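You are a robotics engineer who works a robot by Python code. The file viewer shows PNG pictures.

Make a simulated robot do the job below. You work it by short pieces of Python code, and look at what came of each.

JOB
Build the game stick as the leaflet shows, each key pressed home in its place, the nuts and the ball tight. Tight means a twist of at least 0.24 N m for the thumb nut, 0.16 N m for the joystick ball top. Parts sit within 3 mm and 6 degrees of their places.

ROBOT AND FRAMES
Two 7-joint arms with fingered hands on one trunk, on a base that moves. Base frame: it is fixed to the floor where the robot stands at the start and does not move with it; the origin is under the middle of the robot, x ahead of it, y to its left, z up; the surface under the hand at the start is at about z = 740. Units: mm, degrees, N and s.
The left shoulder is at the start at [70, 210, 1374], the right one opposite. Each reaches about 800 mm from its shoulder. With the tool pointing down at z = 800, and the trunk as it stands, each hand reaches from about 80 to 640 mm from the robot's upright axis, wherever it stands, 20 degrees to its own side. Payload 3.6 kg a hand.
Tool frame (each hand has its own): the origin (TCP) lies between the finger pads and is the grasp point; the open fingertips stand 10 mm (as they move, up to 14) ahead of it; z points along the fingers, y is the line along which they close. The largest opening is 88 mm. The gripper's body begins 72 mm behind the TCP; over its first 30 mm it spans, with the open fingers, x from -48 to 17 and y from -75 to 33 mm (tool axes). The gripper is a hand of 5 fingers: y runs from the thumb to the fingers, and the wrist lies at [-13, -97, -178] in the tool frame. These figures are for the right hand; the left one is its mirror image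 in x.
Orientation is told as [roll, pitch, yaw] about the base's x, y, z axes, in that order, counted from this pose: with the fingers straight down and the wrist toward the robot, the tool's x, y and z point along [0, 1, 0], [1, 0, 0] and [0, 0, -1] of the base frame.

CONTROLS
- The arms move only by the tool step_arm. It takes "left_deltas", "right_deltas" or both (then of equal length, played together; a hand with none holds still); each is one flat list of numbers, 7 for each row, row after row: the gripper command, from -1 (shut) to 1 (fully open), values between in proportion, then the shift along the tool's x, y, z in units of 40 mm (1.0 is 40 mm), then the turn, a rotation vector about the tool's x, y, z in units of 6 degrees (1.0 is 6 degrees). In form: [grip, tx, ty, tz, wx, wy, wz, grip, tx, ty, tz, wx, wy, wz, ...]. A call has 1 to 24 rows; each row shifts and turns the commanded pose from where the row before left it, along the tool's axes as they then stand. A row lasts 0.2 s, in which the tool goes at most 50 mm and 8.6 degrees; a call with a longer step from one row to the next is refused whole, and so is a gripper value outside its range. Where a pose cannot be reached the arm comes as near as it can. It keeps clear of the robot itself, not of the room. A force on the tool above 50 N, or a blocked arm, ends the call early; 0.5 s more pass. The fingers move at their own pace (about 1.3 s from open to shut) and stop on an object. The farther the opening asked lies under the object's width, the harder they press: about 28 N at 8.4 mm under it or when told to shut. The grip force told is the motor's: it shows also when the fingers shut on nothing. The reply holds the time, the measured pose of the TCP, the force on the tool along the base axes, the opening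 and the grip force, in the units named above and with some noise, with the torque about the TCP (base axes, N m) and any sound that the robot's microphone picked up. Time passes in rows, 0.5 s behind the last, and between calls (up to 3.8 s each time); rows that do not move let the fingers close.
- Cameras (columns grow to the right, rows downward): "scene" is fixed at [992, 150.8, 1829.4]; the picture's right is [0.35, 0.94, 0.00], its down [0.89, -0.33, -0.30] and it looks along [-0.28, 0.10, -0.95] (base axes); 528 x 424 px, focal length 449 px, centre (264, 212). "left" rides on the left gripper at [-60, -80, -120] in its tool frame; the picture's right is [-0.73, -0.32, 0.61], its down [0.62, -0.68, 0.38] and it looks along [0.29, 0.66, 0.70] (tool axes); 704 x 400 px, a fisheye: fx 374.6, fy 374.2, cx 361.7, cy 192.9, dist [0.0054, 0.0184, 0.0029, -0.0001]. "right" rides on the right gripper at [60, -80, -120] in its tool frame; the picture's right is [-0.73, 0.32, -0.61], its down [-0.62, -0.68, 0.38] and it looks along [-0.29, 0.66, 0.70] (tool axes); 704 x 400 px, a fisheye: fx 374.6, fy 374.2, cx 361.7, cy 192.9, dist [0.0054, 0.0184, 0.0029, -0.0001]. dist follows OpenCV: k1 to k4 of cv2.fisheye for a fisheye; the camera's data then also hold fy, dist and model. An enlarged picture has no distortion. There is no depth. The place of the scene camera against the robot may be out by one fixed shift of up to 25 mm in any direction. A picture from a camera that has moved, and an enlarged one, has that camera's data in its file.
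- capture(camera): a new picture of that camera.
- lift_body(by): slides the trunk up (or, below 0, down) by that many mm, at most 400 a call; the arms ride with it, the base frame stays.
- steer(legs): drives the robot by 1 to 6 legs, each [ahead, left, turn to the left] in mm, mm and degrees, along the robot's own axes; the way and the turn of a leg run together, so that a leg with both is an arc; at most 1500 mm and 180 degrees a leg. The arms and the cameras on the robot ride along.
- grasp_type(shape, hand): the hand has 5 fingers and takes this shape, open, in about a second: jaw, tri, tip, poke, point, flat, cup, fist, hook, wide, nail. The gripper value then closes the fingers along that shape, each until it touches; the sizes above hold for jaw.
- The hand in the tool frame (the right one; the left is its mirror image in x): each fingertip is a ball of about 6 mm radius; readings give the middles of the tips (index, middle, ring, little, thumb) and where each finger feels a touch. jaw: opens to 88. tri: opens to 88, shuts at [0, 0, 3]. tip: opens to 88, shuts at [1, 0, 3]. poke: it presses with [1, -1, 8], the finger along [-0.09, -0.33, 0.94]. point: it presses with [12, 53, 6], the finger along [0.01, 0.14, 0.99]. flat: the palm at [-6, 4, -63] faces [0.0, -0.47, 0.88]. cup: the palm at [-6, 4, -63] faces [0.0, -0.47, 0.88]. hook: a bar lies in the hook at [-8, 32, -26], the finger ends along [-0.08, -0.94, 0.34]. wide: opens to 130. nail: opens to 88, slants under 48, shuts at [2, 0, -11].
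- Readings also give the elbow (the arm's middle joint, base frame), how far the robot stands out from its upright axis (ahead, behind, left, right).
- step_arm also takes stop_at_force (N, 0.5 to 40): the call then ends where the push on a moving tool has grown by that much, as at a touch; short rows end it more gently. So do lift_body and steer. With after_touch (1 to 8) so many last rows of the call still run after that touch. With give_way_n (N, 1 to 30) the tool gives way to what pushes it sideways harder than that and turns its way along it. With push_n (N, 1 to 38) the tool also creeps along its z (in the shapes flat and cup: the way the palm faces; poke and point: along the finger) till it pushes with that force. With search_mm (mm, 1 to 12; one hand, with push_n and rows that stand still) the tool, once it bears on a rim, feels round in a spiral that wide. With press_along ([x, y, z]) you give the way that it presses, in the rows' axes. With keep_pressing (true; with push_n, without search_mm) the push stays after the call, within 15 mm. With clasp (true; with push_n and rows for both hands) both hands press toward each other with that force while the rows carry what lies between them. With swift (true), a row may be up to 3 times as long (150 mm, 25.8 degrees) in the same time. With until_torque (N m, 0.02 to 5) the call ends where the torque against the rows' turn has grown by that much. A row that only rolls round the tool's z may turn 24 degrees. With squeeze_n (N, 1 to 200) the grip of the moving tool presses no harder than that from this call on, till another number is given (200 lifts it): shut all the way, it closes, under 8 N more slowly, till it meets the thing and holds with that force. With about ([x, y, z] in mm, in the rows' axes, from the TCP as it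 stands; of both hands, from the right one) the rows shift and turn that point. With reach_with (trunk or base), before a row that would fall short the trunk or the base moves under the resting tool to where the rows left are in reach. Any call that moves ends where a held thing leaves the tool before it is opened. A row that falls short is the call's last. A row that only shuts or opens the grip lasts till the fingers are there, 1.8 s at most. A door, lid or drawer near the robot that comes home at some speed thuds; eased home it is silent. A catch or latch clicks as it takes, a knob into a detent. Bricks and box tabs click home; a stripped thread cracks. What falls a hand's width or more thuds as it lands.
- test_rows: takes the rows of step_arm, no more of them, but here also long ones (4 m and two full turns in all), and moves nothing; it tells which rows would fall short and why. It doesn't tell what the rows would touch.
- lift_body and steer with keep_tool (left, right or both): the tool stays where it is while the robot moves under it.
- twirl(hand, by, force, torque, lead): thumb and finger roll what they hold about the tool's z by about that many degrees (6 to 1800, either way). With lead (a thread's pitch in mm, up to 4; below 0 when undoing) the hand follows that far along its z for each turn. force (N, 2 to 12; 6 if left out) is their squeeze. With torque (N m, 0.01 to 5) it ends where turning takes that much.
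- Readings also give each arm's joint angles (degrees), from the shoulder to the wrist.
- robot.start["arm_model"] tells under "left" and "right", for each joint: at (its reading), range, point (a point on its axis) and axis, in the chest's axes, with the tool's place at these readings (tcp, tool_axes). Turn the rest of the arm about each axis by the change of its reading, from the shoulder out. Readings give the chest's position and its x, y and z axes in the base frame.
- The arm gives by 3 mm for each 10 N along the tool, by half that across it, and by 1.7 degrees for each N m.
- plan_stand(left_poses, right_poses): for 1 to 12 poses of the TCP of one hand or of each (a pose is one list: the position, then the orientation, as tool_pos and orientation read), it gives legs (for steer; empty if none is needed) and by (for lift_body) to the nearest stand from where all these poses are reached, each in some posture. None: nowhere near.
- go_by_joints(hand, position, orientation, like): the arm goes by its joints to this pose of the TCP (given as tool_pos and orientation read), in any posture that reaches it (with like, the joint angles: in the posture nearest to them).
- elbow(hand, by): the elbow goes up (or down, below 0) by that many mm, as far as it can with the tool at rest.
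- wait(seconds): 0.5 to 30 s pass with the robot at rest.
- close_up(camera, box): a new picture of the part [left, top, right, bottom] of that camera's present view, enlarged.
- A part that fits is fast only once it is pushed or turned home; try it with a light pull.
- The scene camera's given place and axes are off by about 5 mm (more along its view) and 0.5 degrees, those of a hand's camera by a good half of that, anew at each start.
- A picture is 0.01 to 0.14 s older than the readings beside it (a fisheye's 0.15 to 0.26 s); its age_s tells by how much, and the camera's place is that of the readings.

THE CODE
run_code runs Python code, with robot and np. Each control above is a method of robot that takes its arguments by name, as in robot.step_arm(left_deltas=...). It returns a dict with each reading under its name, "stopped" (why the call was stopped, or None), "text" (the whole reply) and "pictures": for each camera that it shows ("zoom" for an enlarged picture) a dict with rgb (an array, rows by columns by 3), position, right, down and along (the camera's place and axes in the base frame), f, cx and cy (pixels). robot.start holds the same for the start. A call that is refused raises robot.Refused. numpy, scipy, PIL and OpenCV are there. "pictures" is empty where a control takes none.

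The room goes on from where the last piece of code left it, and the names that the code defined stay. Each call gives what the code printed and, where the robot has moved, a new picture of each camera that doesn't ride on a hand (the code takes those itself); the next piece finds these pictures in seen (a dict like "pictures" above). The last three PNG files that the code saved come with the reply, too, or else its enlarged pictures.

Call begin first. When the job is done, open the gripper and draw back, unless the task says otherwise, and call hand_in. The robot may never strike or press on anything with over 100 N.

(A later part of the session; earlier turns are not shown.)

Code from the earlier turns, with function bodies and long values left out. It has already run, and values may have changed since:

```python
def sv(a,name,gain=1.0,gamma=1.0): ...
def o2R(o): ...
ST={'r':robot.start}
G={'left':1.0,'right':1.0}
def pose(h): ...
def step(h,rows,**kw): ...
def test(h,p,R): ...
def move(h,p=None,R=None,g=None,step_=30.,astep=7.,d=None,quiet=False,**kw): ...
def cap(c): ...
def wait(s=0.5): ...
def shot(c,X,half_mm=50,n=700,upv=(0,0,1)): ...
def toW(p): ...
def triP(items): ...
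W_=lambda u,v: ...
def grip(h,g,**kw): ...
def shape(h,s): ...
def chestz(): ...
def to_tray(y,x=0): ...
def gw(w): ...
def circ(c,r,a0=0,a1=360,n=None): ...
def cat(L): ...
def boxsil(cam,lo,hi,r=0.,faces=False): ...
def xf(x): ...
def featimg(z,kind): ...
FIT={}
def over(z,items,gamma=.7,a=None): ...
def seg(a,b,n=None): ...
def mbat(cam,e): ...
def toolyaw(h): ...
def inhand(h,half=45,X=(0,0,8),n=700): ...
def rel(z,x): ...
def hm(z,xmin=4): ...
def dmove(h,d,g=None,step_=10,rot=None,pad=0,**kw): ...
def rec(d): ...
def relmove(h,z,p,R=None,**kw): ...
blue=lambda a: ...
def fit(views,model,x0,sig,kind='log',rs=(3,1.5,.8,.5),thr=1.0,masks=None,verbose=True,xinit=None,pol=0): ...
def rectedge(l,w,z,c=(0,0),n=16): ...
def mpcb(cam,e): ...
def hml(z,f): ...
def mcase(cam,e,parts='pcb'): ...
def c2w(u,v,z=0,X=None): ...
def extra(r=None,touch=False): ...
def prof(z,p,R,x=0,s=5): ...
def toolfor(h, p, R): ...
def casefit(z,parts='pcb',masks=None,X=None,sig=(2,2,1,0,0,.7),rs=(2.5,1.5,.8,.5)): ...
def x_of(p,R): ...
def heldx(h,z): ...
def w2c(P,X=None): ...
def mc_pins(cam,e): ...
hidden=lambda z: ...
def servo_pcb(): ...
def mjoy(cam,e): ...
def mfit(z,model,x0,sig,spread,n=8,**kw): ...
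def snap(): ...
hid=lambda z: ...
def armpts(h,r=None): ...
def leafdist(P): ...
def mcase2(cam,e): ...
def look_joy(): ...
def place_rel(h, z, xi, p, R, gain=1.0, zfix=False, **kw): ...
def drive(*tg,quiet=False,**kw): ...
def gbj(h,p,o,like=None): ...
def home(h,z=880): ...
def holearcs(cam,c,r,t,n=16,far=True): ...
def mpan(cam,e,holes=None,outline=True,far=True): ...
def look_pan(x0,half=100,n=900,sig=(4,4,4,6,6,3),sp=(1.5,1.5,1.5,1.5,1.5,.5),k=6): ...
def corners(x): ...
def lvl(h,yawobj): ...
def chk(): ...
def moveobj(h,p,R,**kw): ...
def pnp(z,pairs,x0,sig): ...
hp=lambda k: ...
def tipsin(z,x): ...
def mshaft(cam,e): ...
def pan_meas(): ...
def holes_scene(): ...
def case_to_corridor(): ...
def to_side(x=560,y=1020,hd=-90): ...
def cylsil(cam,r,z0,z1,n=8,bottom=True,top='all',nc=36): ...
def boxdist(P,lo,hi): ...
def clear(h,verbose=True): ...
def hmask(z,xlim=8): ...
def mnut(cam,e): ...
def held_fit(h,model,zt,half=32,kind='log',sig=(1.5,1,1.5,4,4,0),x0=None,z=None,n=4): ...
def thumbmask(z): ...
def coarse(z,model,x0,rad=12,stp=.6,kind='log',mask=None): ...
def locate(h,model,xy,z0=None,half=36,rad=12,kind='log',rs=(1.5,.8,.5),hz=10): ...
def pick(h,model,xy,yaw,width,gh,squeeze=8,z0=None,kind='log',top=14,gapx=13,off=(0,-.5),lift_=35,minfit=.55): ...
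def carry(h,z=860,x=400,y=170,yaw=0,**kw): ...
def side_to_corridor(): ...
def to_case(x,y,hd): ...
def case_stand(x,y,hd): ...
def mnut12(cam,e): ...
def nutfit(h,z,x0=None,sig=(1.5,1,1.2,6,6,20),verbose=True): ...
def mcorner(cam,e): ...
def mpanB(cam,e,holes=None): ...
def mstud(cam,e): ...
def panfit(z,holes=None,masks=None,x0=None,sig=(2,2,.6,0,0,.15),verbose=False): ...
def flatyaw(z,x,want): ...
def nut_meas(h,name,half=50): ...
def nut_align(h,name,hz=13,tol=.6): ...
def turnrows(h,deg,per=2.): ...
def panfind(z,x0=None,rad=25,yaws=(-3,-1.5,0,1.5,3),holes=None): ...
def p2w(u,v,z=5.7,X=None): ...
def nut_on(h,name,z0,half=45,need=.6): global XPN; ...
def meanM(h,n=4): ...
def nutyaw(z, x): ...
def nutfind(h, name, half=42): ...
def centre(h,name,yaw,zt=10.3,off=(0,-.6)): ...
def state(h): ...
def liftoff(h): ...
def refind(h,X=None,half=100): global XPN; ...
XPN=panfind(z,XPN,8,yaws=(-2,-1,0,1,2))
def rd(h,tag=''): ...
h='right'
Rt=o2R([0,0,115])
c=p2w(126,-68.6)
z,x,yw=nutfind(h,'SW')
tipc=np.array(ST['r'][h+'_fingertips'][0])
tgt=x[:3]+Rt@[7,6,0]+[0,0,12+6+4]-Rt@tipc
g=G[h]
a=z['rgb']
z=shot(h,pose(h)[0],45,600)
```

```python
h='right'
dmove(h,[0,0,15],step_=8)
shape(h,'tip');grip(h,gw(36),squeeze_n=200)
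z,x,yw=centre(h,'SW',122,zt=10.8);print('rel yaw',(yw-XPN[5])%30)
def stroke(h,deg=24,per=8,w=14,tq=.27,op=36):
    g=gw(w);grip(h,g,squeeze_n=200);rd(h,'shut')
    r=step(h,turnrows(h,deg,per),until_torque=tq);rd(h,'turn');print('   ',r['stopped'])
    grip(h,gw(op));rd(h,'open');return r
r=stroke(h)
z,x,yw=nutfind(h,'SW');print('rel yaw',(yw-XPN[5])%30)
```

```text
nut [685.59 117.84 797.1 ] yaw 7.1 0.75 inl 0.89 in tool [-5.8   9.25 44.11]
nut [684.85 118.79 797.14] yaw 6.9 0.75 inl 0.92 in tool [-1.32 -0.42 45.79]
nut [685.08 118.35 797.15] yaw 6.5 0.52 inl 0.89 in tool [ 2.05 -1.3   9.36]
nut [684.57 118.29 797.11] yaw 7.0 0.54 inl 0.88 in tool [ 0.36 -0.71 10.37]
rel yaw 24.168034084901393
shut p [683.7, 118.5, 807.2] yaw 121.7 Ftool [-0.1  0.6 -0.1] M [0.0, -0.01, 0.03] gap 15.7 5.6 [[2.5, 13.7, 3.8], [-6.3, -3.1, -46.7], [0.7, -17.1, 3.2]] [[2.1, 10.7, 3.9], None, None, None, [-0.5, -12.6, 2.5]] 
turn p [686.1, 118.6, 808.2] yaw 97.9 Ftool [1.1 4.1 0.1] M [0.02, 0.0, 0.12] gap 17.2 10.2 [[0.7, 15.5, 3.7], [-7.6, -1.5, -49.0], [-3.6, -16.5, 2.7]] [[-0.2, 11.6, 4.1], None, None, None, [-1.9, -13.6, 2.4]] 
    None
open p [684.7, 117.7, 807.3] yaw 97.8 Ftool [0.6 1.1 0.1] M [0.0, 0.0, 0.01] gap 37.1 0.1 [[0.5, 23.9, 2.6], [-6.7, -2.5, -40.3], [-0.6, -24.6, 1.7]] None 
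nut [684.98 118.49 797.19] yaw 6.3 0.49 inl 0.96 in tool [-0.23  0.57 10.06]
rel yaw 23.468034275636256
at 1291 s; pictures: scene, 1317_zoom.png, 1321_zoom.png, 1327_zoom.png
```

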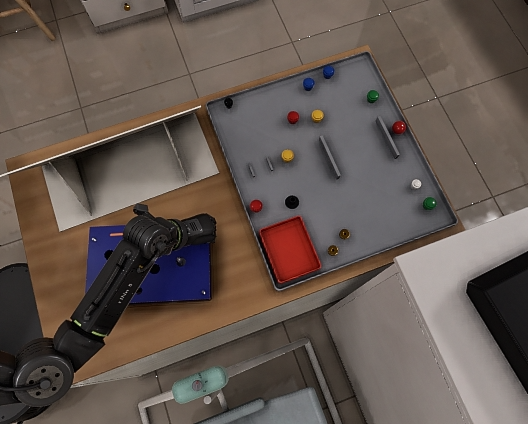

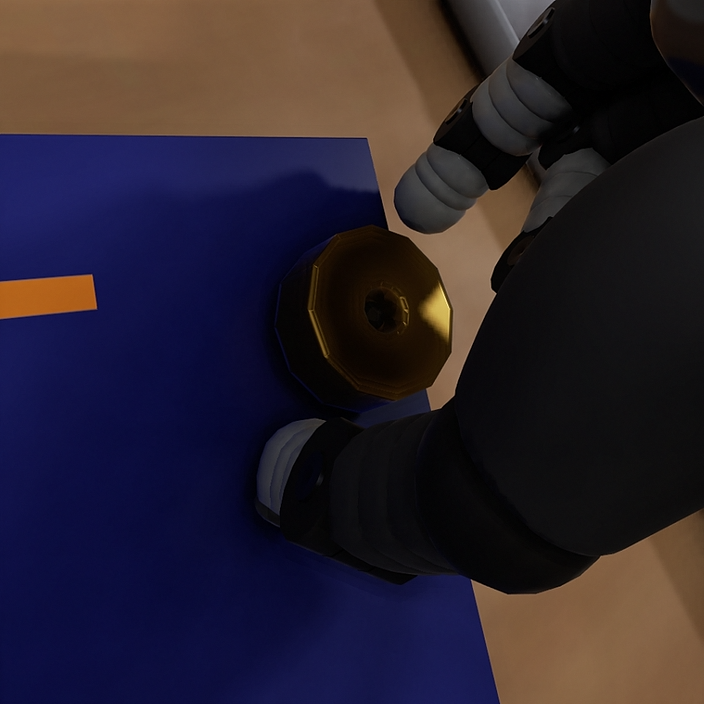

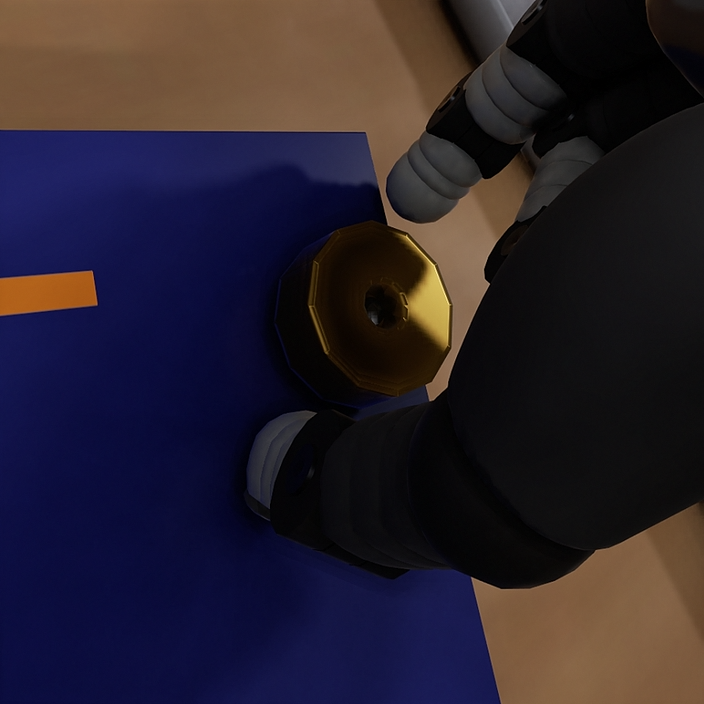

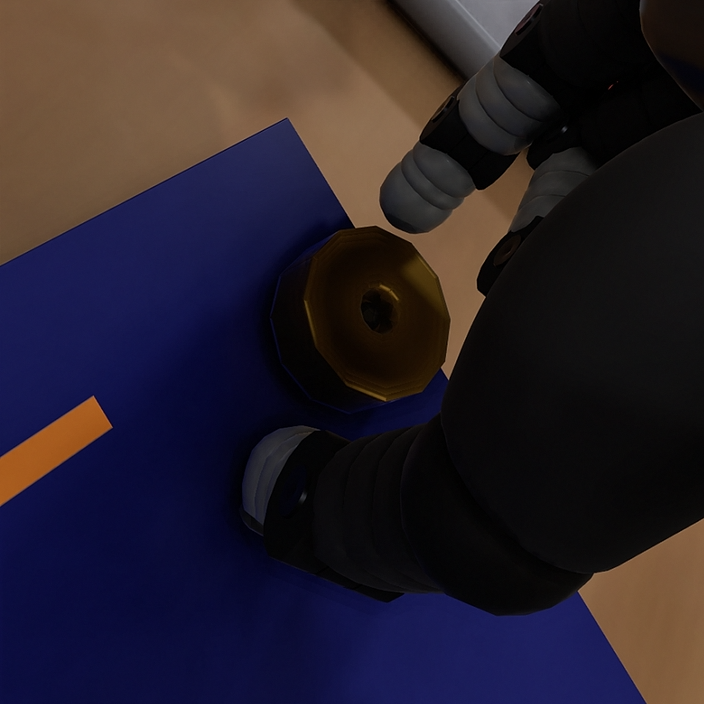

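```python
h='right'
XN=x.copy()
dmove(h,[0,0,50],step_=10)
for ori in ([-50,0,155],[-50,0,130],[-55,0,170],[45,0,85],[45,0,60]):
    print(ori);test(h,XN[:3]+[0,0,10],ori)
```

```text
[-50, 0, 155]
every row is in reach
right fingertips at the last pose, as now bent (base frame): [[665.0, 131.0, 803.0], [677.0, 94.0, 836.0], [681.0, 96.0, 851.0], [682.0, 98.0, 862.0], [709.0, 110.0, 805.0]]
[-50, 0, 130]
every row is in reach
right fingertips at the last pose, as now bent (base frame): [[672.0, 139.0, 803.0], [668.0, 100.0, 836.0], [672.0, 100.0, 851.0], [674.0, 101.0, 862.0], [703.0, 101.0, 805.0]]
[-55, 0, 170]
every row is in reach
right fingertips at the last pose, as now bent (base frame): [[662.0, 125.0, 803.0], [684.0, 91.0, 833.0], [687.0, 92.0, 849.0], [687.0, 93.0, 860.0], [711.0, 117.0, 805.0]]
[45, 0, 85]
every row is in reach
right fingertips at the last pose, as now bent (base frame): [[685.0, 143.0, 803.0], [718.0, 113.0, 828.0], [733.0, 109.0, 824.0], [743.0, 108.0, 820.0], [683.0, 94.0, 803.0]]
[45, 0, 60]
every row is in reach
right fingertips at the last pose, as now bent (base frame): [[696.0, 141.0, 803.0], [712.0, 100.0, 828.0], [724.0, 90.0, 824.0], [733.0, 84.0, 820.0], [673.0, 98.0, 803.0]]
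at 1292 s; pictures: scene
```

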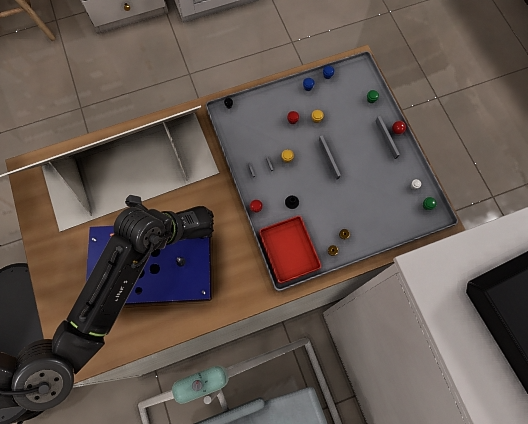

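```python
h='right'
move(h,XN[:3]+[0,0,80],[0,0,150],step_=15,astep=6,quiet=True);clear(h)
move(h,XN[:3]+[0,0,70],[-50,0,152],step_=15,astep=5,stop_at_force=8);clear(h)
pts,p,R=armpts(h);print(np.round(pts));print('cam',p+R@[60,-80,-120])
P=cap(h);sv(P['rgb'],'a.png')
```

```text
right elbow [ 879. -194. 1022.] wrist [ 777.   79. 1054.] leaflet [373. 288. 231.] counter [615. 370. 370.]
right pos [682.0, 119.1, 867.3] ori [-50.1, 0.5, 151.8] F [0.9, 0.6, 0.0] M [-0.03, -0.03, 0.0] gap 37.1 gf 0.1 q [42, 46, -45, 89, 17, -51, -12] | t 1297.5
right elbow [ 928. -233.  979.] wrist [708. -41. 992.] leaflet [403. 215. 213.] counter [653. 507. 384.]
[[ 750. -503. 1132.]
 [ 812. -474. 1132.]
 [ 854. -407. 1085.]
 [ 928. -233.  979.]
 [ 867. -157.  973.]
 [ 708.  -41.  992.]
 [ 695.    4.  963.]]
cam [692.55 -34.92 898.62]
at 1298 s; pictures: scene, a.png
```

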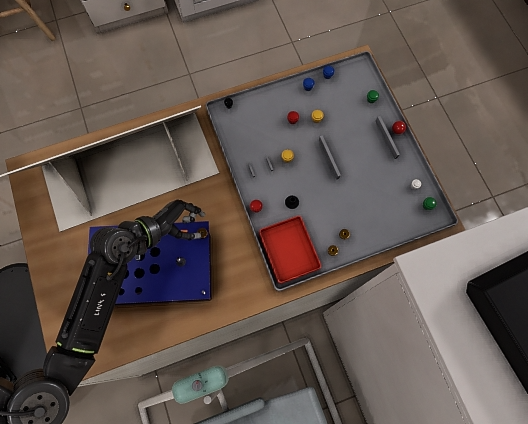

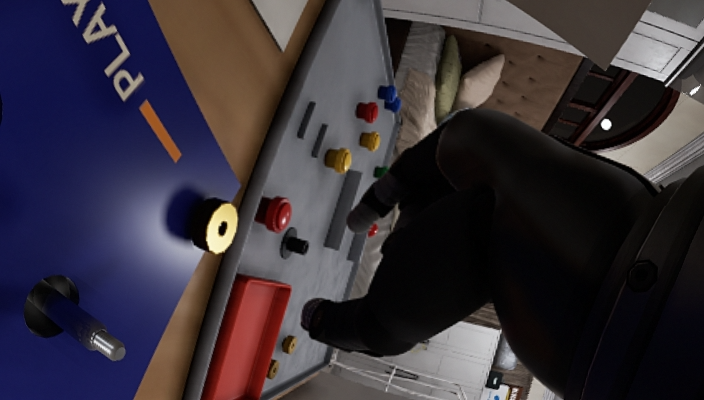

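```python
h='right'
GP=np.array([.8,-.6,3.])
z,x,yw=nutfind(h,'SW');Rt=o2R([-50,0,152])
relmove(h,z,x[:3]+[0,0,8.3+25]-Rt@GP,Rt,step_=8,stop_at_force=3,pad=1);rd(h)
z,x,yw=nutfind(h,'SW');a=over(z,[(mnut12,x)],gamma=.6)
relmove(h,z,x[:3]+[0,0,8.3]-Rt@GP,Rt,step_=4,stop_at_force=2.5,pad=1);rd(h)
wait();z=shot(h,x[:3]+[0,0,6],42,800);print(z['tR'].T@(x[:3]+[0,0,8.3]-z['tp']))
sv(np.hstack([a,over(z,[(mnut12,x)],gamma=.6)]),'a.png')
```

```text
nut [684.42 119.23 797.16] yaw 6.8 0.65 inl 0.46 in tool [53.37 -1.7  44.79]
Traceback (most recent call last):
  File "code147", line 4, in <module>
    z,x,yw=nutfind(h,'SW');Rt=o2R([-50,0,152])
           ~~~~~~~^^^^^^^^
  File "code127", line 8, in nutfind
    if inl<.5:sv(over(z,[(mnut12,x)],gamma=.6),'a.png');raise RuntimeError('poor fit')
                                                        ^^^^^^^^^^^^^^^^^^^^^^^^^^^^^^
RuntimeError: poor fit
at 1298 s; pictures: scene, a.png
```

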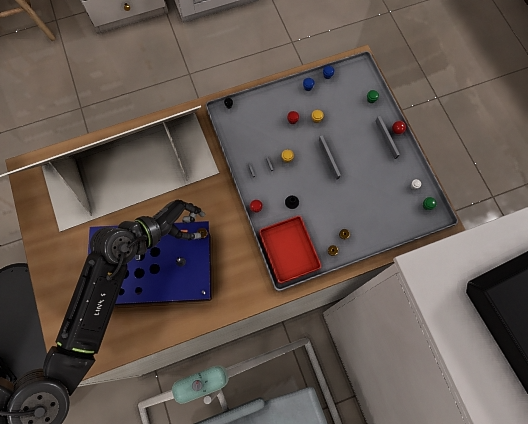

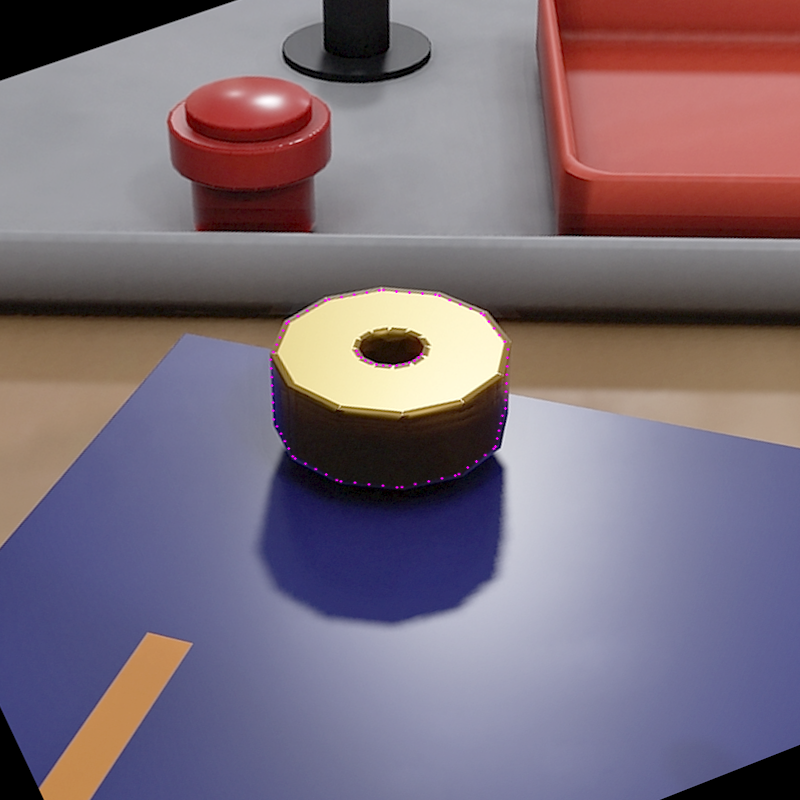

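```python
h='right'
x=np.array([684.6,119.0,797.16,0,0,6.8]);XN=x.copy();Rt=o2R([-50,0,152])
z=shot(h,x[:3]+[0,0,6],42,800)
relmove(h,z,x[:3]+[0,0,8.3+20]-Rt@GP,Rt,step_=8,stop_at_force=3,pad=1);rd(h)
wait();z=shot(h,x[:3]+[0,0,6],42,600);a=over(z,[(mnut12,x)],gamma=.6)
relmove(h,z,x[:3]+[0,0,8.3]-Rt@GP,Rt,step_=4,stop_at_force=2.5,pad=1);rd(h);print(ST['r']['stopped'])
wait();z=shot(h,x[:3]+[0,0,6],42,600);print(z['tR'].T@(x[:3]+[0,0,8.3]-z['tp']))
sv(np.hstack([a,over(z,[(mnut12,x)],gamma=.6)]),'a.png')
```

```text
p [683.7, 115.6, 826.4] yaw 151.9 Ftool [0.1 0.4 0.1] M [0.03, 0.02, -0.02] gap 37.1 0.0 [[0.5, 23.9, 2.6], [-7.2, -3.0, -38.8], [-0.6, -24.6, 1.7]] None 
 p [684.7, 119.1, 808.4] yaw 152.3 Ftool [-0.9  0.2 -0.3] M [0.0, -0.02, 0.02] gap 37.1 0.0 [[0.5, 23.9, 2.6], [-7.2, -3.0, -38.8], [-0.6, -24.6, 1.7]] None 
None
[ 2.35 -0.46  1.94]
at 1303 s; pictures: scene, a.png
```

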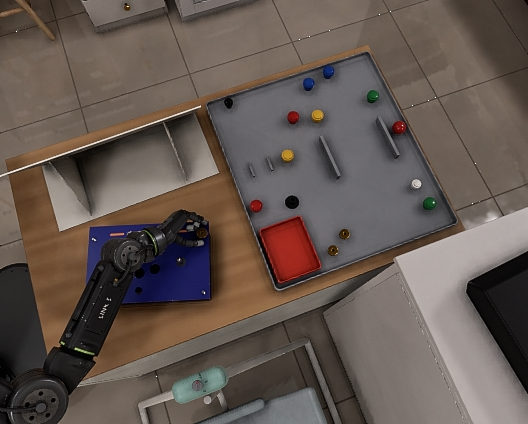

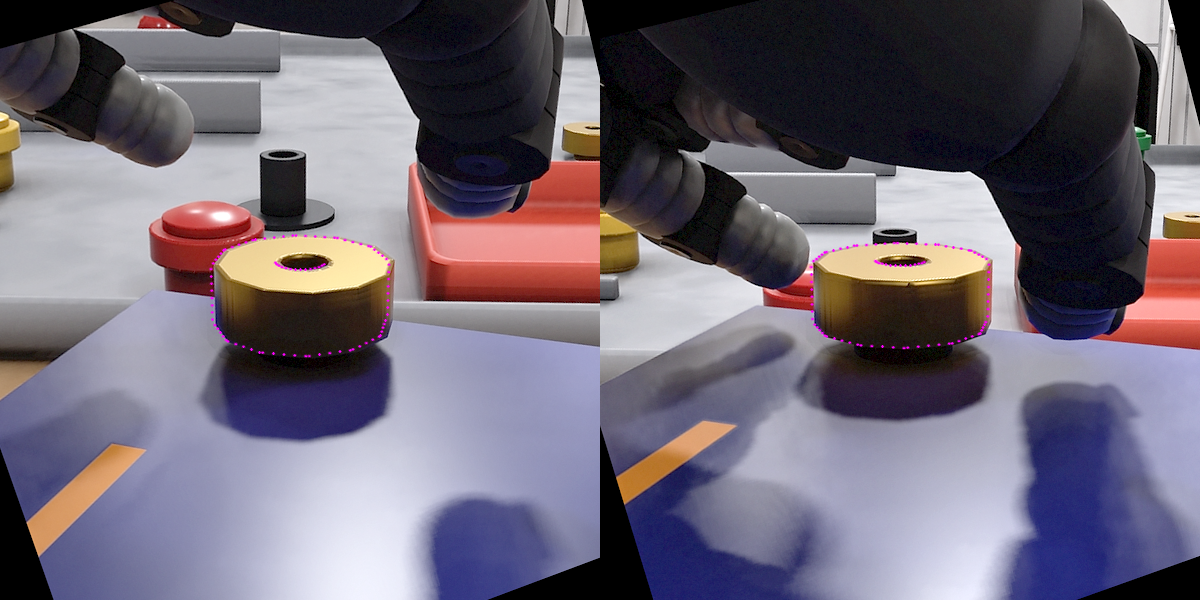

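```python
def vturn(h,deg,per=2.5,about=None,**kw):
    # clockwise from above (deg>0) about the vertical through the grasp point
    R=pose(h)[1];n=int(np.ceil(abs(deg)/per));w=R.T@np.array([0,0,-deg/n])/6
    ab=GP*[1 if h=='right' else -1,1,1] if about is None else about
    return step(h,[[G[h],0,0,0,*w]]*n,about=[float(v) for v in ab],**kw)
def rdw(h,tag=''):
    r=ST['r'];F=np.array(r.get(h+'_mean force',r[h+'_contact_force']))
    print(tag,'p',r[h+'_tool_pos'],'o',r[h+'_orientation'],'F',np.round(F,1),'M',r[h+'_moment'],'gap',r[h+'_finger_gap'],r[h+'_gripper_force'],np.array(r[h+'_fingertips'])[[0,4]].tolist(),[t for t in (r.get(h+'_touch') or []) if t],r.get('heard') or '',r['stopped'] or '')
    return r[h+'_moment'][2],F
h='right'
grip(h,gw(14),squeeze_n=200);rdw(h,'shut')
for k in range(4):
    r=vturn(h,5,until_torque=.28);m,F=rdw(h,k)
    if r['stopped'] or m>.27 or np.hypot(*F[:2])>11:break
wait(.5);rdw(h,'w');wait(.5);rdw(h,'w')
z=shot(h,x[:3]+[0,0,6],42,600);a=over(z,[(mnut12,x)],gamma=.6)
grip(h,gw(36));rdw(h,'open')
wait();z=shot(h,x[:3]+[0,0,6],42,600);sv(np.hstack([a,over(z,[(mnut12,x)],gamma=.6)]),'a.png')
```

```text
shut p [685.9, 119.3, 808.4] o [-50.0, -0.3, 152.3] F [0.9 1.3 0.1] M [0.06, 0.05, 0.0] gap 20.0 23.7 [[1.5, 15.0, 3.0], [-1.4, -15.8, 1.6]] [[1.7, 11.1, 2.5], [0.2, -12.2, 0.9]]  
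0 p [686.0, 119.1, 808.0] o [-49.9, -0.6, 147.1] F [2.4 0.9 2.4] M [0.02, 0.03, 0.0] gap 20.1 21.0 [[1.9, 13.5, 2.8], [0.4, -16.2, 1.5]] [[2.9, 11.9, 2.2], [0.3, -12.6, 2.1]]  
1 p [685.9, 119.2, 808.0] o [-50.1, -0.4, 142.2] F [ 2.2 -0.2  2.3] M [0.04, 0.06, 0.07] gap 20.1 20.9 [[2.0, 13.6, 2.2], [0.4, -16.2, 1.5]] [[2.2, 11.2, 2.1], [-0.2, -12.2, 1.7]]  
2 p [685.8, 119.2, 807.8] o [-50.1, -0.5, 137.6] F [2.1 1.5 2.5] M [0.0, 0.03, 0.14] gap 20.3 21.6 [[2.0, 13.6, 2.2], [-1.1, -16.7, 2.2]] [[0.7, 11.2, 2.6], [-1.3, -13.8, 1.4]]  
3 p [685.6, 118.6, 807.7] o [-49.8, -0.3, 132.7] F [1.2 2.8 2.4] M [0.0, 0.1, 0.24] gap 20.3 20.3 [[0.6, 13.9, 2.7], [-1.4, -17.2, 1.3]] [[1.2, 10.4, 2.5], [-1.0, -13.2, 0.9]]  
w p [685.6, 118.7, 807.7] o [-49.8, -0.3, 132.6] F [1.  2.3 1.4] M [0.02, 0.04, 0.23] gap 20.3 21.2 [[0.6, 13.9, 2.7], [-1.4, -17.2, 1.3]] [[0.8, 11.6, 1.8], [-0.6, -12.7, 0.8]]  
w p [685.7, 118.7, 808.0] o [-49.9, -0.3, 132.5] F [1.6 2.4 2. ] M [0.04, 0.08, 0.19] gap 20.0 21.3 [[2.5, 13.7, 1.7], [-1.4, -17.2, 1.3]] [[1.0, 12.2, 2.1], [0.1, -13.0, 0.7]]  
open p [685.3, 118.2, 808.0] o [-49.9, -0.3, 132.1] F [0.2 0.5 0.6] M [0.01, 0.02, -0.03] gap 36.3 0.1 [[-0.9, 24.2, 3.3], [-0.6, -24.6, 1.9]] []
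at 1311 s; pictures: scene, a.png
```

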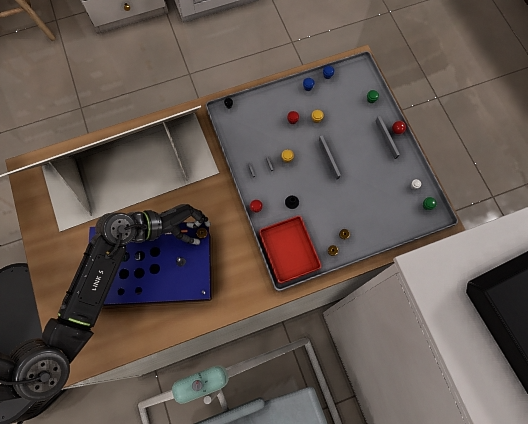

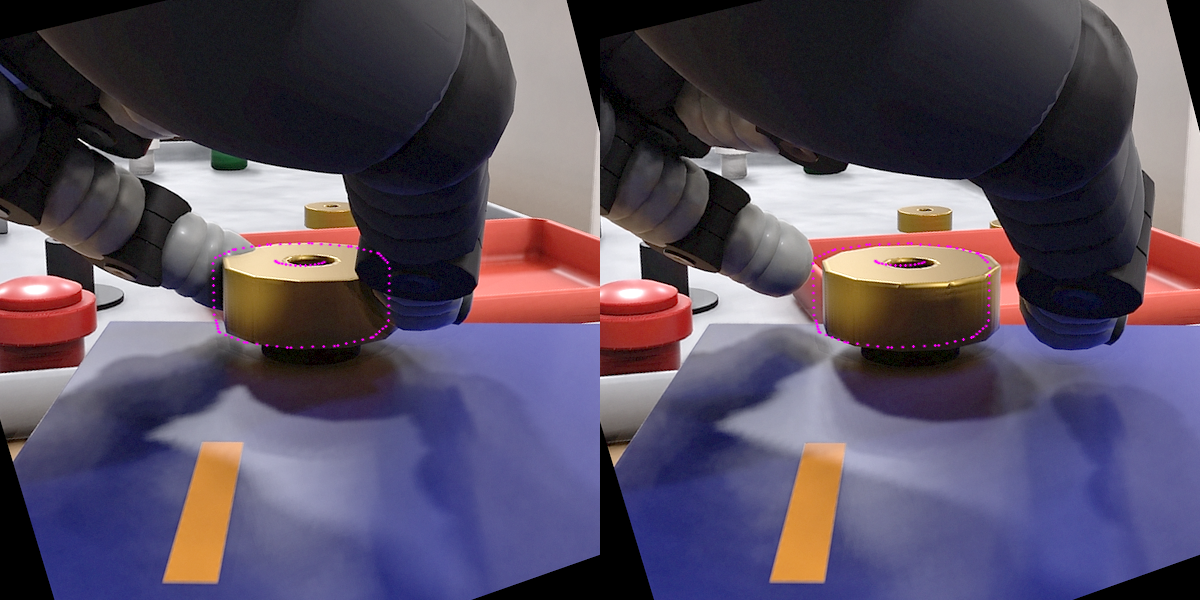

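```python
h='right'
vturn(h,-25,per=5)
wait();z=shot(h,x[:3]+[0,0,6],42,600);a=over(z,[(mnut12,x)],gamma=.6);print(z['tR'].T@(x[:3]+[0,0,8.3]-z['tp']))
grip(h,gw(12),squeeze_n=200);rdw(h,'shut')
for k in range(7):
    r=vturn(h,10 if k==0 else 4,until_torque=.3);m,F=rdw(h,k)
    if r['stopped'] or m>.32 or np.hypot(*F[:2])>11:break
M,F=meanM(h,3);print('mean',M,F)
z=shot(h,x[:3]+[0,0,6],42,600);b=z['rgb']
grip(h,gw(36));rdw(h,'open');clear(h)
sv(np.hstack([a,b]),'a.png')
```

```text
[3.07 0.11 2.67]
shut p [686.8, 119.2, 810.2] o [-50.1, -0.2, 157.2] F [1.  2.3 0.2] M [-0.01, 0.04, -0.01] gap 18.7 25.3 [[-0.2, 15.0, 3.1], [-0.3, -14.1, 2.3]] [[0.8, 12.5, 2.1], [0.0, -10.8, 1.3]]  
0 p [686.2, 119.3, 808.3] o [-49.9, -0.4, 147.6] F [2.9 4.7 1. ] M [-0.02, 0.04, 0.15] gap 18.0 21.8 [[-0.4, 14.4, 1.7], [-2.4, -15.6, 1.8]] [[0.3, 11.1, 2.6], [-1.0, -13.7, 1.0]]  
1 p [684.7, 119.9, 809.0] o [-49.9, 0.0, 143.4] F [ 2.2  3.2 -0.1] M [-0.01, 0.03, 0.21] gap 17.8 18.9 [[-0.4, 14.4, 1.7], [-0.9, -15.3, 1.5]] [[-0.3, 11.0, 2.1], [-0.3, -12.4, 2.0]]  
2 p [688.1, 122.5, 808.7] o [-50.0, -0.3, 139.2] F [6.9 6.7 2.1] M [0.03, 0.0, 0.05] gap 17.3 20.6 [[1.1, 13.3, 3.2], [-0.1, -14.3, 2.2]] [[0.9, 11.3, 0.9], [0.5, -12.7, -1.0]]  
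3 p [688.5, 122.6, 806.8] o [-50.4, -0.2, 135.1] F [ 6.6  6.1 -0.1] M [0.05, 0.06, 0.03] gap 15.1 23.2 [[1.9, 10.8, 1.9], [-3.6, -10.1, 0.6]] [[1.5, 9.5, 1.7], [-1.6, -11.3, -1.0]]  
4 p [685.4, 121.9, 807.3] o [-50.0, -0.1, 131.4] F [ 2.   3.3 -0.6] M [-0.03, 0.03, 0.04] gap 13.1 4.6 [[0.5, 11.9, 2.7], [-4.5, -13.8, 2.4]] [[1.1, 10.0, 2.2], [-3.3, -11.4, 0.4]]  
5 p [685.3, 121.2, 807.1] o [-50.0, 0.1, 127.2] F [1.2 5.  1.4] M [-0.05, -0.04, -0.03] gap 12.8 8.2 [[0.7, 10.9, 2.9], [-5.0, -6.1, -0.5]] [[1.4, 9.7, 2.2], [-2.1, -6.6, 2.8]]  
6 p [683.3, 121.1, 809.7] o [-50.2, 0.2, 123.4] F [0.3 3.2 3.3] M [0.0, -0.04, 0.01] gap 11.2 1.4 [[0.7, 10.9, 2.9], [-4.7, -8.4, 1.1]] [[1.2, 8.9, 2.9], [-1.9, -7.5, 3.4]]  
mean [-0.01 -0.03  0.02] [0.15 2.96 3.62]
open p [683.0, 120.8, 809.6] o [-50.0, 0.2, 123.3] F [-0.   1.4  1.9] M [-0.02, 0.0, -0.03] gap 37.2 0.0 [[-0.2, 24.5, 2.9], [0.3, -25.6, 1.7]] []  
right elbow [ 840. -235.  939.] wrist [630. -31. 934.] leaflet [349. 155. 155.] counter [660. 536. 381.]
at 1325 s; pictures: scene, a.png
```

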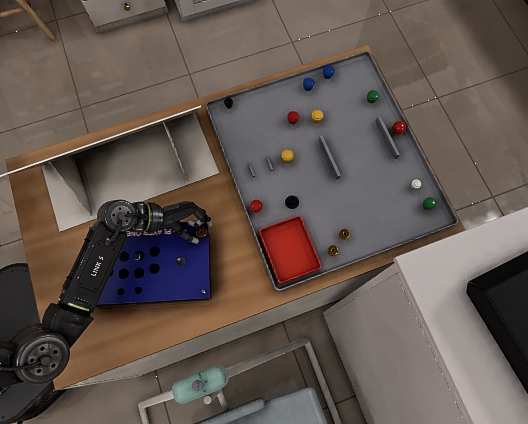

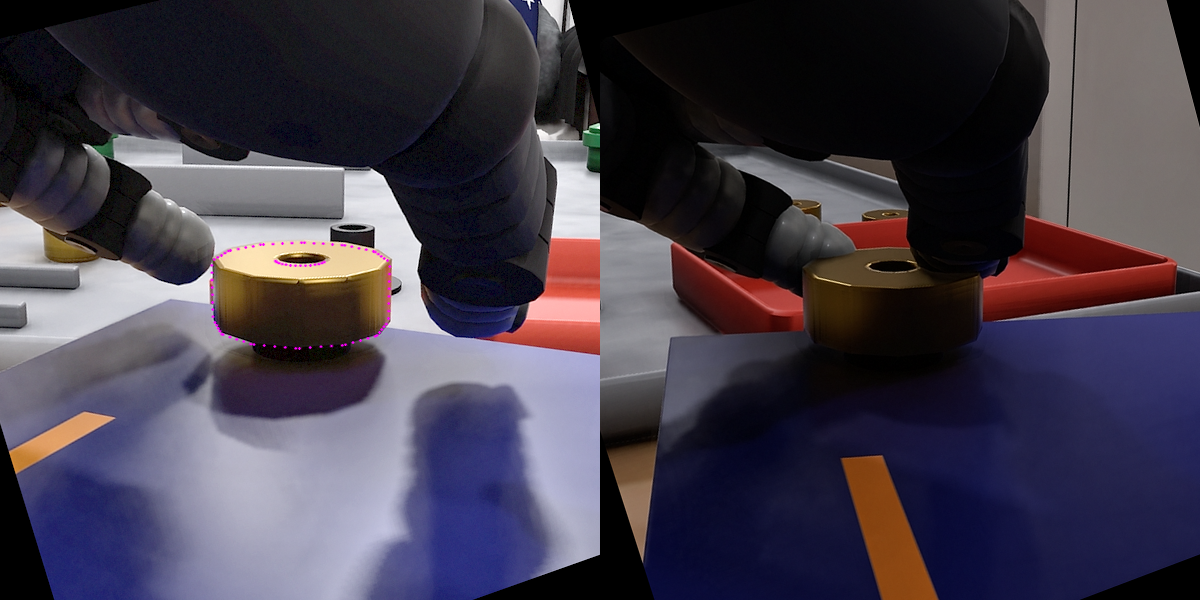

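```python
def nutf2(h,x0,half=42,zs=.25):
    wait();z=shot(h,x0[:3]+[0,0,6],half,800)
    xs=coarse(z,mnut,np.r_[x0[:3],0,0,0],4,.4);yw,q=nutyaw(z,xs)
    x=fit(z,mnut12,np.r_[xs[:2],x0[2],0,0,yw],(2,2,zs,0,0,2),rs=(1.2,.7,.4),masks=[thumbmask(z)],verbose=False);inl=FIT['inl'];yw,q=nutyaw(z,x);x[5]=yw
    print('nut',x[:3],'yaw',yw,q,'inl',round(inl,2));return z,x
def tplace(h,x0,ori,zc=7.2,back=.3):
    Rt=o2R(ori);gp=GP*[1 if h=='right' else -1,1,1];fw=Rt[:,2]*[1,1,0];fw/=np.linalg.norm(fw)
    move(h,x0[:3]+[0,0,50]-Rt@gp,Rt,step_=10,astep=5,quiet=True,stop_at_force=6)
    z,x=nutf2(h,x0);a=over(z,[(mnut12,x)],gamma=.6)
    tg=lambda:x[:3]+[0,0,zc]-Rt@gp-back*fw
    relmove(h,z,tg()+[0,0,14],Rt,step_=8,stop_at_force=3,pad=1)
    for it in range(4):
        wait();z=shot(h,x[:3]+[0,0,6],42,800);d=tg()-z['tp'];print(' d',d,'fw',round(d@fw,1))
        if it and np.hypot(*d[:2])<.9 and abs(d[2])<.9:break
        r=relmove(h,z,tg(),Rt,step_=4,stop_at_force=2,pad=1)
        if r['stopped']:print('touch');rdw(h);break
    return z,x,a
h='right'
dmove(h,[0,0,25],step_=6)
z,x,a=tplace(h,XN,[-56,0,154]);XN=x.copy();print('rel yaw',(x[5]-XPN[5])%30)
wait();z=shot(h,x[:3]+[0,0,6],42,800);sv(np.hstack([a,over(z,[(mnut12,x)],gamma=.6)]),'a.png')
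```

```text
nut [683.18 116.37 797.19] yaw 7.2 0.61 inl 0.88
 d [  1.02  -0.48 -14.48] fw 0.0
 d [-1.18  0.97  1.04] fw 0.4
 d [ 0.38 -0.2   0.71] fw -0.0
rel yaw 24.36803389416653
at 1335 s; pictures: scene, a.png
```

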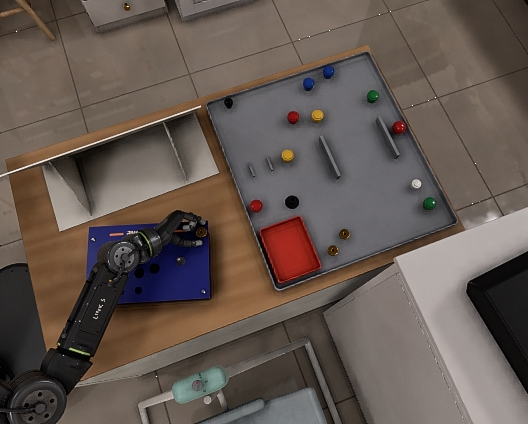

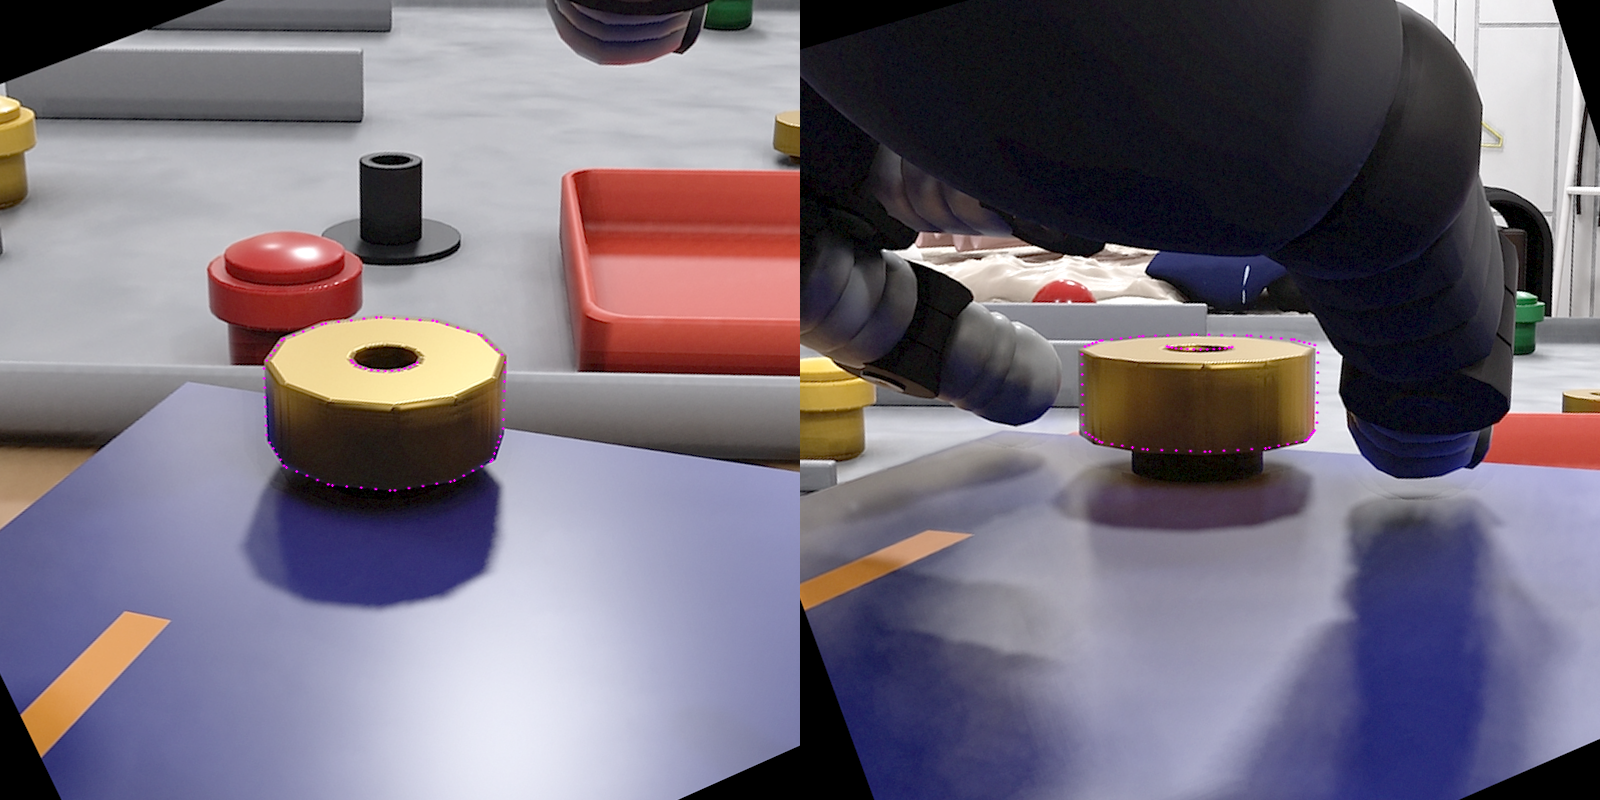

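```python
h='right'
grip(h,gw(13),squeeze_n=200);rdw(h,'shut')
r=vturn(h,24,per=2.5,about=[.8,-2,3],until_torque=.28);m,F=rdw(h,'turn')
M,F=meanM(h,3);print('mean',M,F)
z=shot(h,x[:3]+[0,0,6],42,600);b=z['rgb']
grip(h,gw(36));rdw(h,'open')
wait();z=shot(h,x[:3]+[0,0,6],42,600)
sv(np.hstack([b,over(z,[(mnut12,x)],gamma=.6)]),'a.png')
```

```text
shut p [681.3, 112.8, 806.1] o [-56.1, 0.0, 154.1] F [-0.8 -1.   0.1] M [-0.04, -0.02, 0.04] gap 16.8 18.2 [[-0.2, 13.9, 3.3], [0.5, -15.6, 1.6]] [[-0.6, 11.9, 3.3], [0.8, -13.3, 3.4]]  
turn p [679.1, 114.1, 806.5] o [-55.8, -0.3, 130.5] F [-4.8 -1.3 -1.1] M [-0.01, 0.01, 0.05] gap 15.8 9.8 [[0.9, 11.4, 3.1], [-1.0, -13.4, 2.4]] [[1.2, 10.7, 3.9], [-0.6, -11.9, 2.6]]  
mean [-0.01  0.03  0.07] [-5.25 -1.96 -1.53]
open p [678.9, 114.6, 806.2] o [-55.9, -0.2, 130.3] F [-0.8 -0.4 -0.6] M [-0.01, -0.01, 0.01] gap 36.2 0.1 [[0.5, 23.5, 2.7], [-0.4, -24.5, 1.7]] []
at 1344 s; pictures: scene, a.png
```

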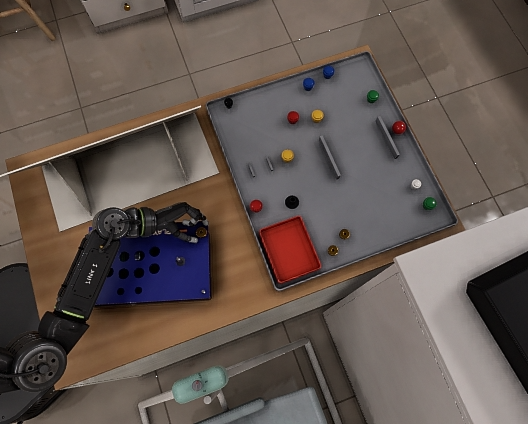

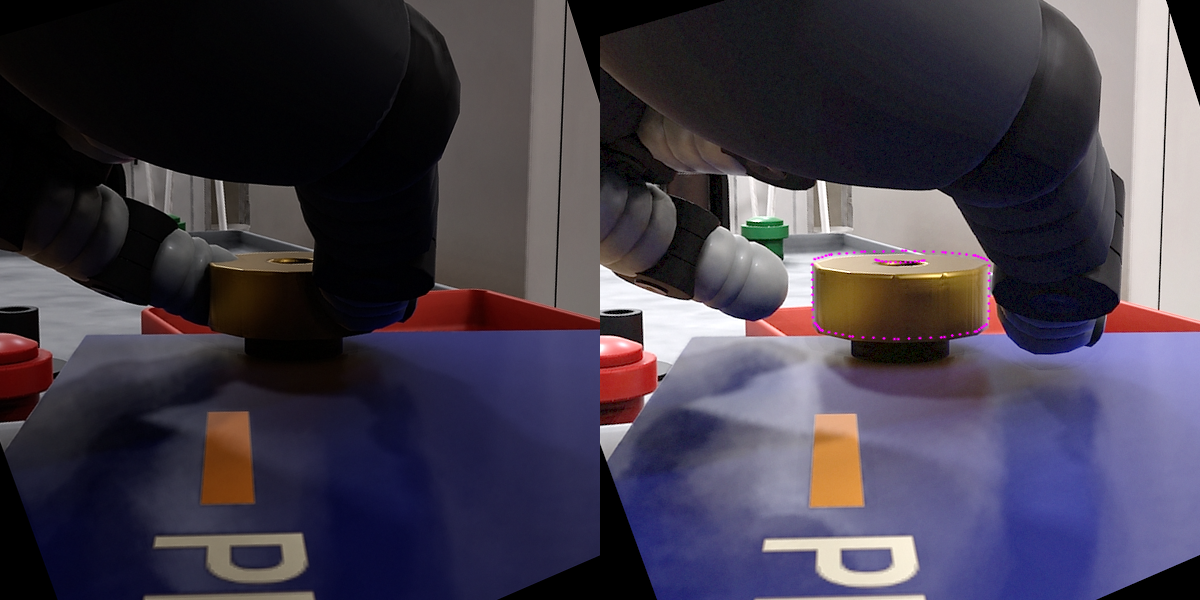

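```python
def tstroke(h,w=9,first=9,stage=3,nmax=7,goal=.29,fl=10):
    grip(h,gw(w),squeeze_n=200);rdw(h,'shut');best=0
    for k in range(nmax):
        r=vturn(h,first if k==0 else stage,per=3,until_torque=goal+.03);m,F=rdw(h,k)
        if m>goal-.05 or r['stopped']:
            M,F=meanM(h,3);m=M[2];print('   mean',M,F)
        if r['stopped'] or m>goal or np.hypot(*F[:2])>fl or m<best-.09:best=max(best,m);break
        best=max(best,m)
    z=shot(h,pose(h)[0],42,600)
    grip(h,gw(36));return best,z['rgb']
h='right'
dmove(h,[0,0,25],step_=6)
z,x,a=tplace(h,XN,[-56,0,150],zc=7.5,back=-1.0);XN=x.copy();print('rel yaw',(x[5]-XPN[5])%30)
best,b=tstroke(h);print(best);sv(b,'a.png')
```

```text
nut [683.42 116.17 797.14] yaw 6.1 0.6 inl 0.93
 d [  0.21   1.24 -12.89] fw 1.2
 d [-0.38 -0.65  0.24] fw -0.8
rel yaw 23.26803398953396
shut p [684.4, 114.2, 807.3] o [-56.4, -0.4, 150.0] F [ 0.9 -0.2  0.1] M [-0.01, 0.0, -0.08] gap 19.0 28.2 [[0.8, 14.9, 3.3], [0.0, -15.1, 2.9]] [[0.9, 13.1, 1.8], [-0.1, -12.2, 2.0]]  
0 p [683.3, 115.5, 806.9] o [-56.2, -0.4, 141.6] F [1.2 0.6 0.3] M [0.0, 0.08, 0.09] gap 18.5 28.3 [[1.9, 15.2, 1.8], [-1.2, -15.0, 1.9]] [[2.2, 11.8, 2.0], [-0.6, -12.9, 2.1]]  
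1 p [683.2, 115.6, 806.6] o [-56.1, -0.5, 138.6] F [ 0.1  1.3 -0.2] M [0.05, 0.07, 0.15] gap 18.5 28.0 [[1.9, 15.2, 1.8], [-1.2, -15.0, 1.9]] [[0.4, 12.5, 1.8], [-1.3, -12.5, 1.9]]  
2 p [683.1, 115.6, 806.6] o [-56.1, -0.5, 135.7] F [-0.3  2.5  0.5] M [0.01, 0.05, 0.24] gap 18.5 28.3 [[1.9, 15.2, 1.8], [-1.2, -15.0, 1.9]] [[0.4, 11.9, 2.4], [-1.0, -11.8, 1.9]]  
3 p [682.9, 115.9, 806.9] o [-56.3, -0.2, 133.0] F [-1.3  2.3  0.2] M [0.04, 0.05, 0.24] gap 18.5 28.0 [[1.9, 15.2, 1.8], [-1.2, -15.0, 1.9]] [[1.4, 11.4, 1.8], [-1.5, -12.6, 0.5]]  
4 p [681.4, 116.8, 806.4] o [-56.1, -0.1, 130.1] F [ 0.   3.8 -0.6] M [0.03, 0.06, 0.29] gap 18.3 28.3 [[1.9, 15.2, 1.8], [-1.2, -15.0, 1.9]] [[1.0, 11.9, 2.7], [-0.1, -11.6, 1.7]]  
   mean [0.04 0.03 0.27] [-0.21  4.12 -0.09]
5 p [681.4, 117.0, 806.2] o [-56.2, -0.2, 126.9] F [-0.2  2.3  1. ] M [0.02, 0.02, 0.28] gap 18.3 27.7 [[1.9, 15.2, 1.8], [-0.3, -14.7, 1.9]] [[0.8, 11.8, 3.4], [-0.2, -12.6, 1.4]]  
   mean [-0.01  0.01  0.28] [ 0.26  2.59 -0.1 ]
6 p [681.3, 117.0, 806.1] o [-56.2, 0.1, 124.3] F [-0.1  2.6  1.2] M [0.01, 0.03, 0.3] gap 17.8 28.2 [[1.9, 15.2, 1.8], [-0.3, -14.7, 1.9]] [[1.3, 12.2, 3.4], [0.4, -12.4, 2.4]]  
   mean [-0.05  0.    0.33] [1.17 2.26 0.3 ]
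0.3266666666666667
at 1365 s; pictures: scene, a.png
```

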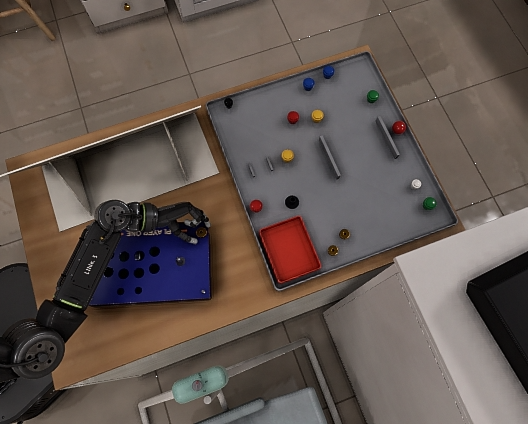

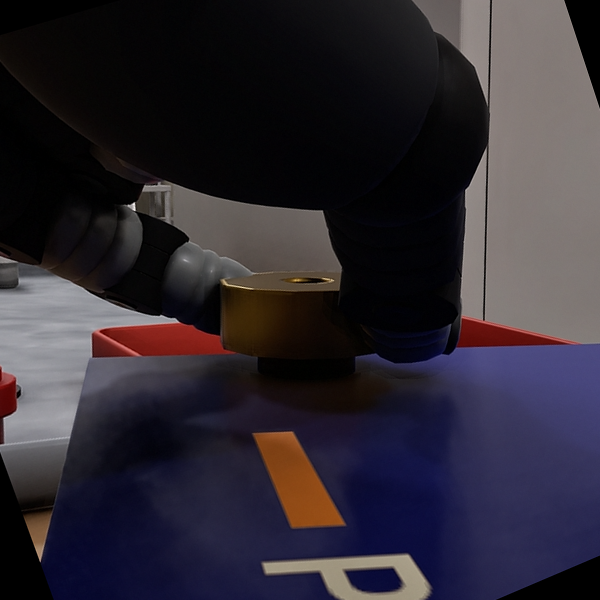

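```python
h='right'
dmove(h,[0,0,45],step_=6)
z,x=nutf2(h,XN);XN=x.copy()
move(h,XN[:3]+[0,0,75],[0,0,115],step_=15,astep=5,quiet=True)
move(h,XN[:3]+[0,0,50],[0,0,115],step_=15,astep=5,quiet=True)
z=refind(h,half=110);z2,x=nutf2(h,XN);print('rel yaw',(x[5]-XPN[5])%30,'case from start',XPN[:2]-[699.6,.9]);clear(h)
sv(over(z,[(mpanB,XPN)],gamma=.6),'a.png')
```

```text
nut [684.14 118.1  797.22] yaw 29.4 0.56 inl 0.71
panel [712.93 -22.66 789.56   0.     0.    73.1 ] 124 0.87
nut [683.77 116.86 797.21] yaw 29.1 0.73 inl 0.94
rel yaw 16.00072012260513 case from start [ 13.33 -23.56]
right elbow [ 839. -229.  947.] wrist [ 738.   35. 1026.] leaflet [346. 246. 229.] counter [654. 426. 384.]
at 1373 s; pictures: scene, a.png
```

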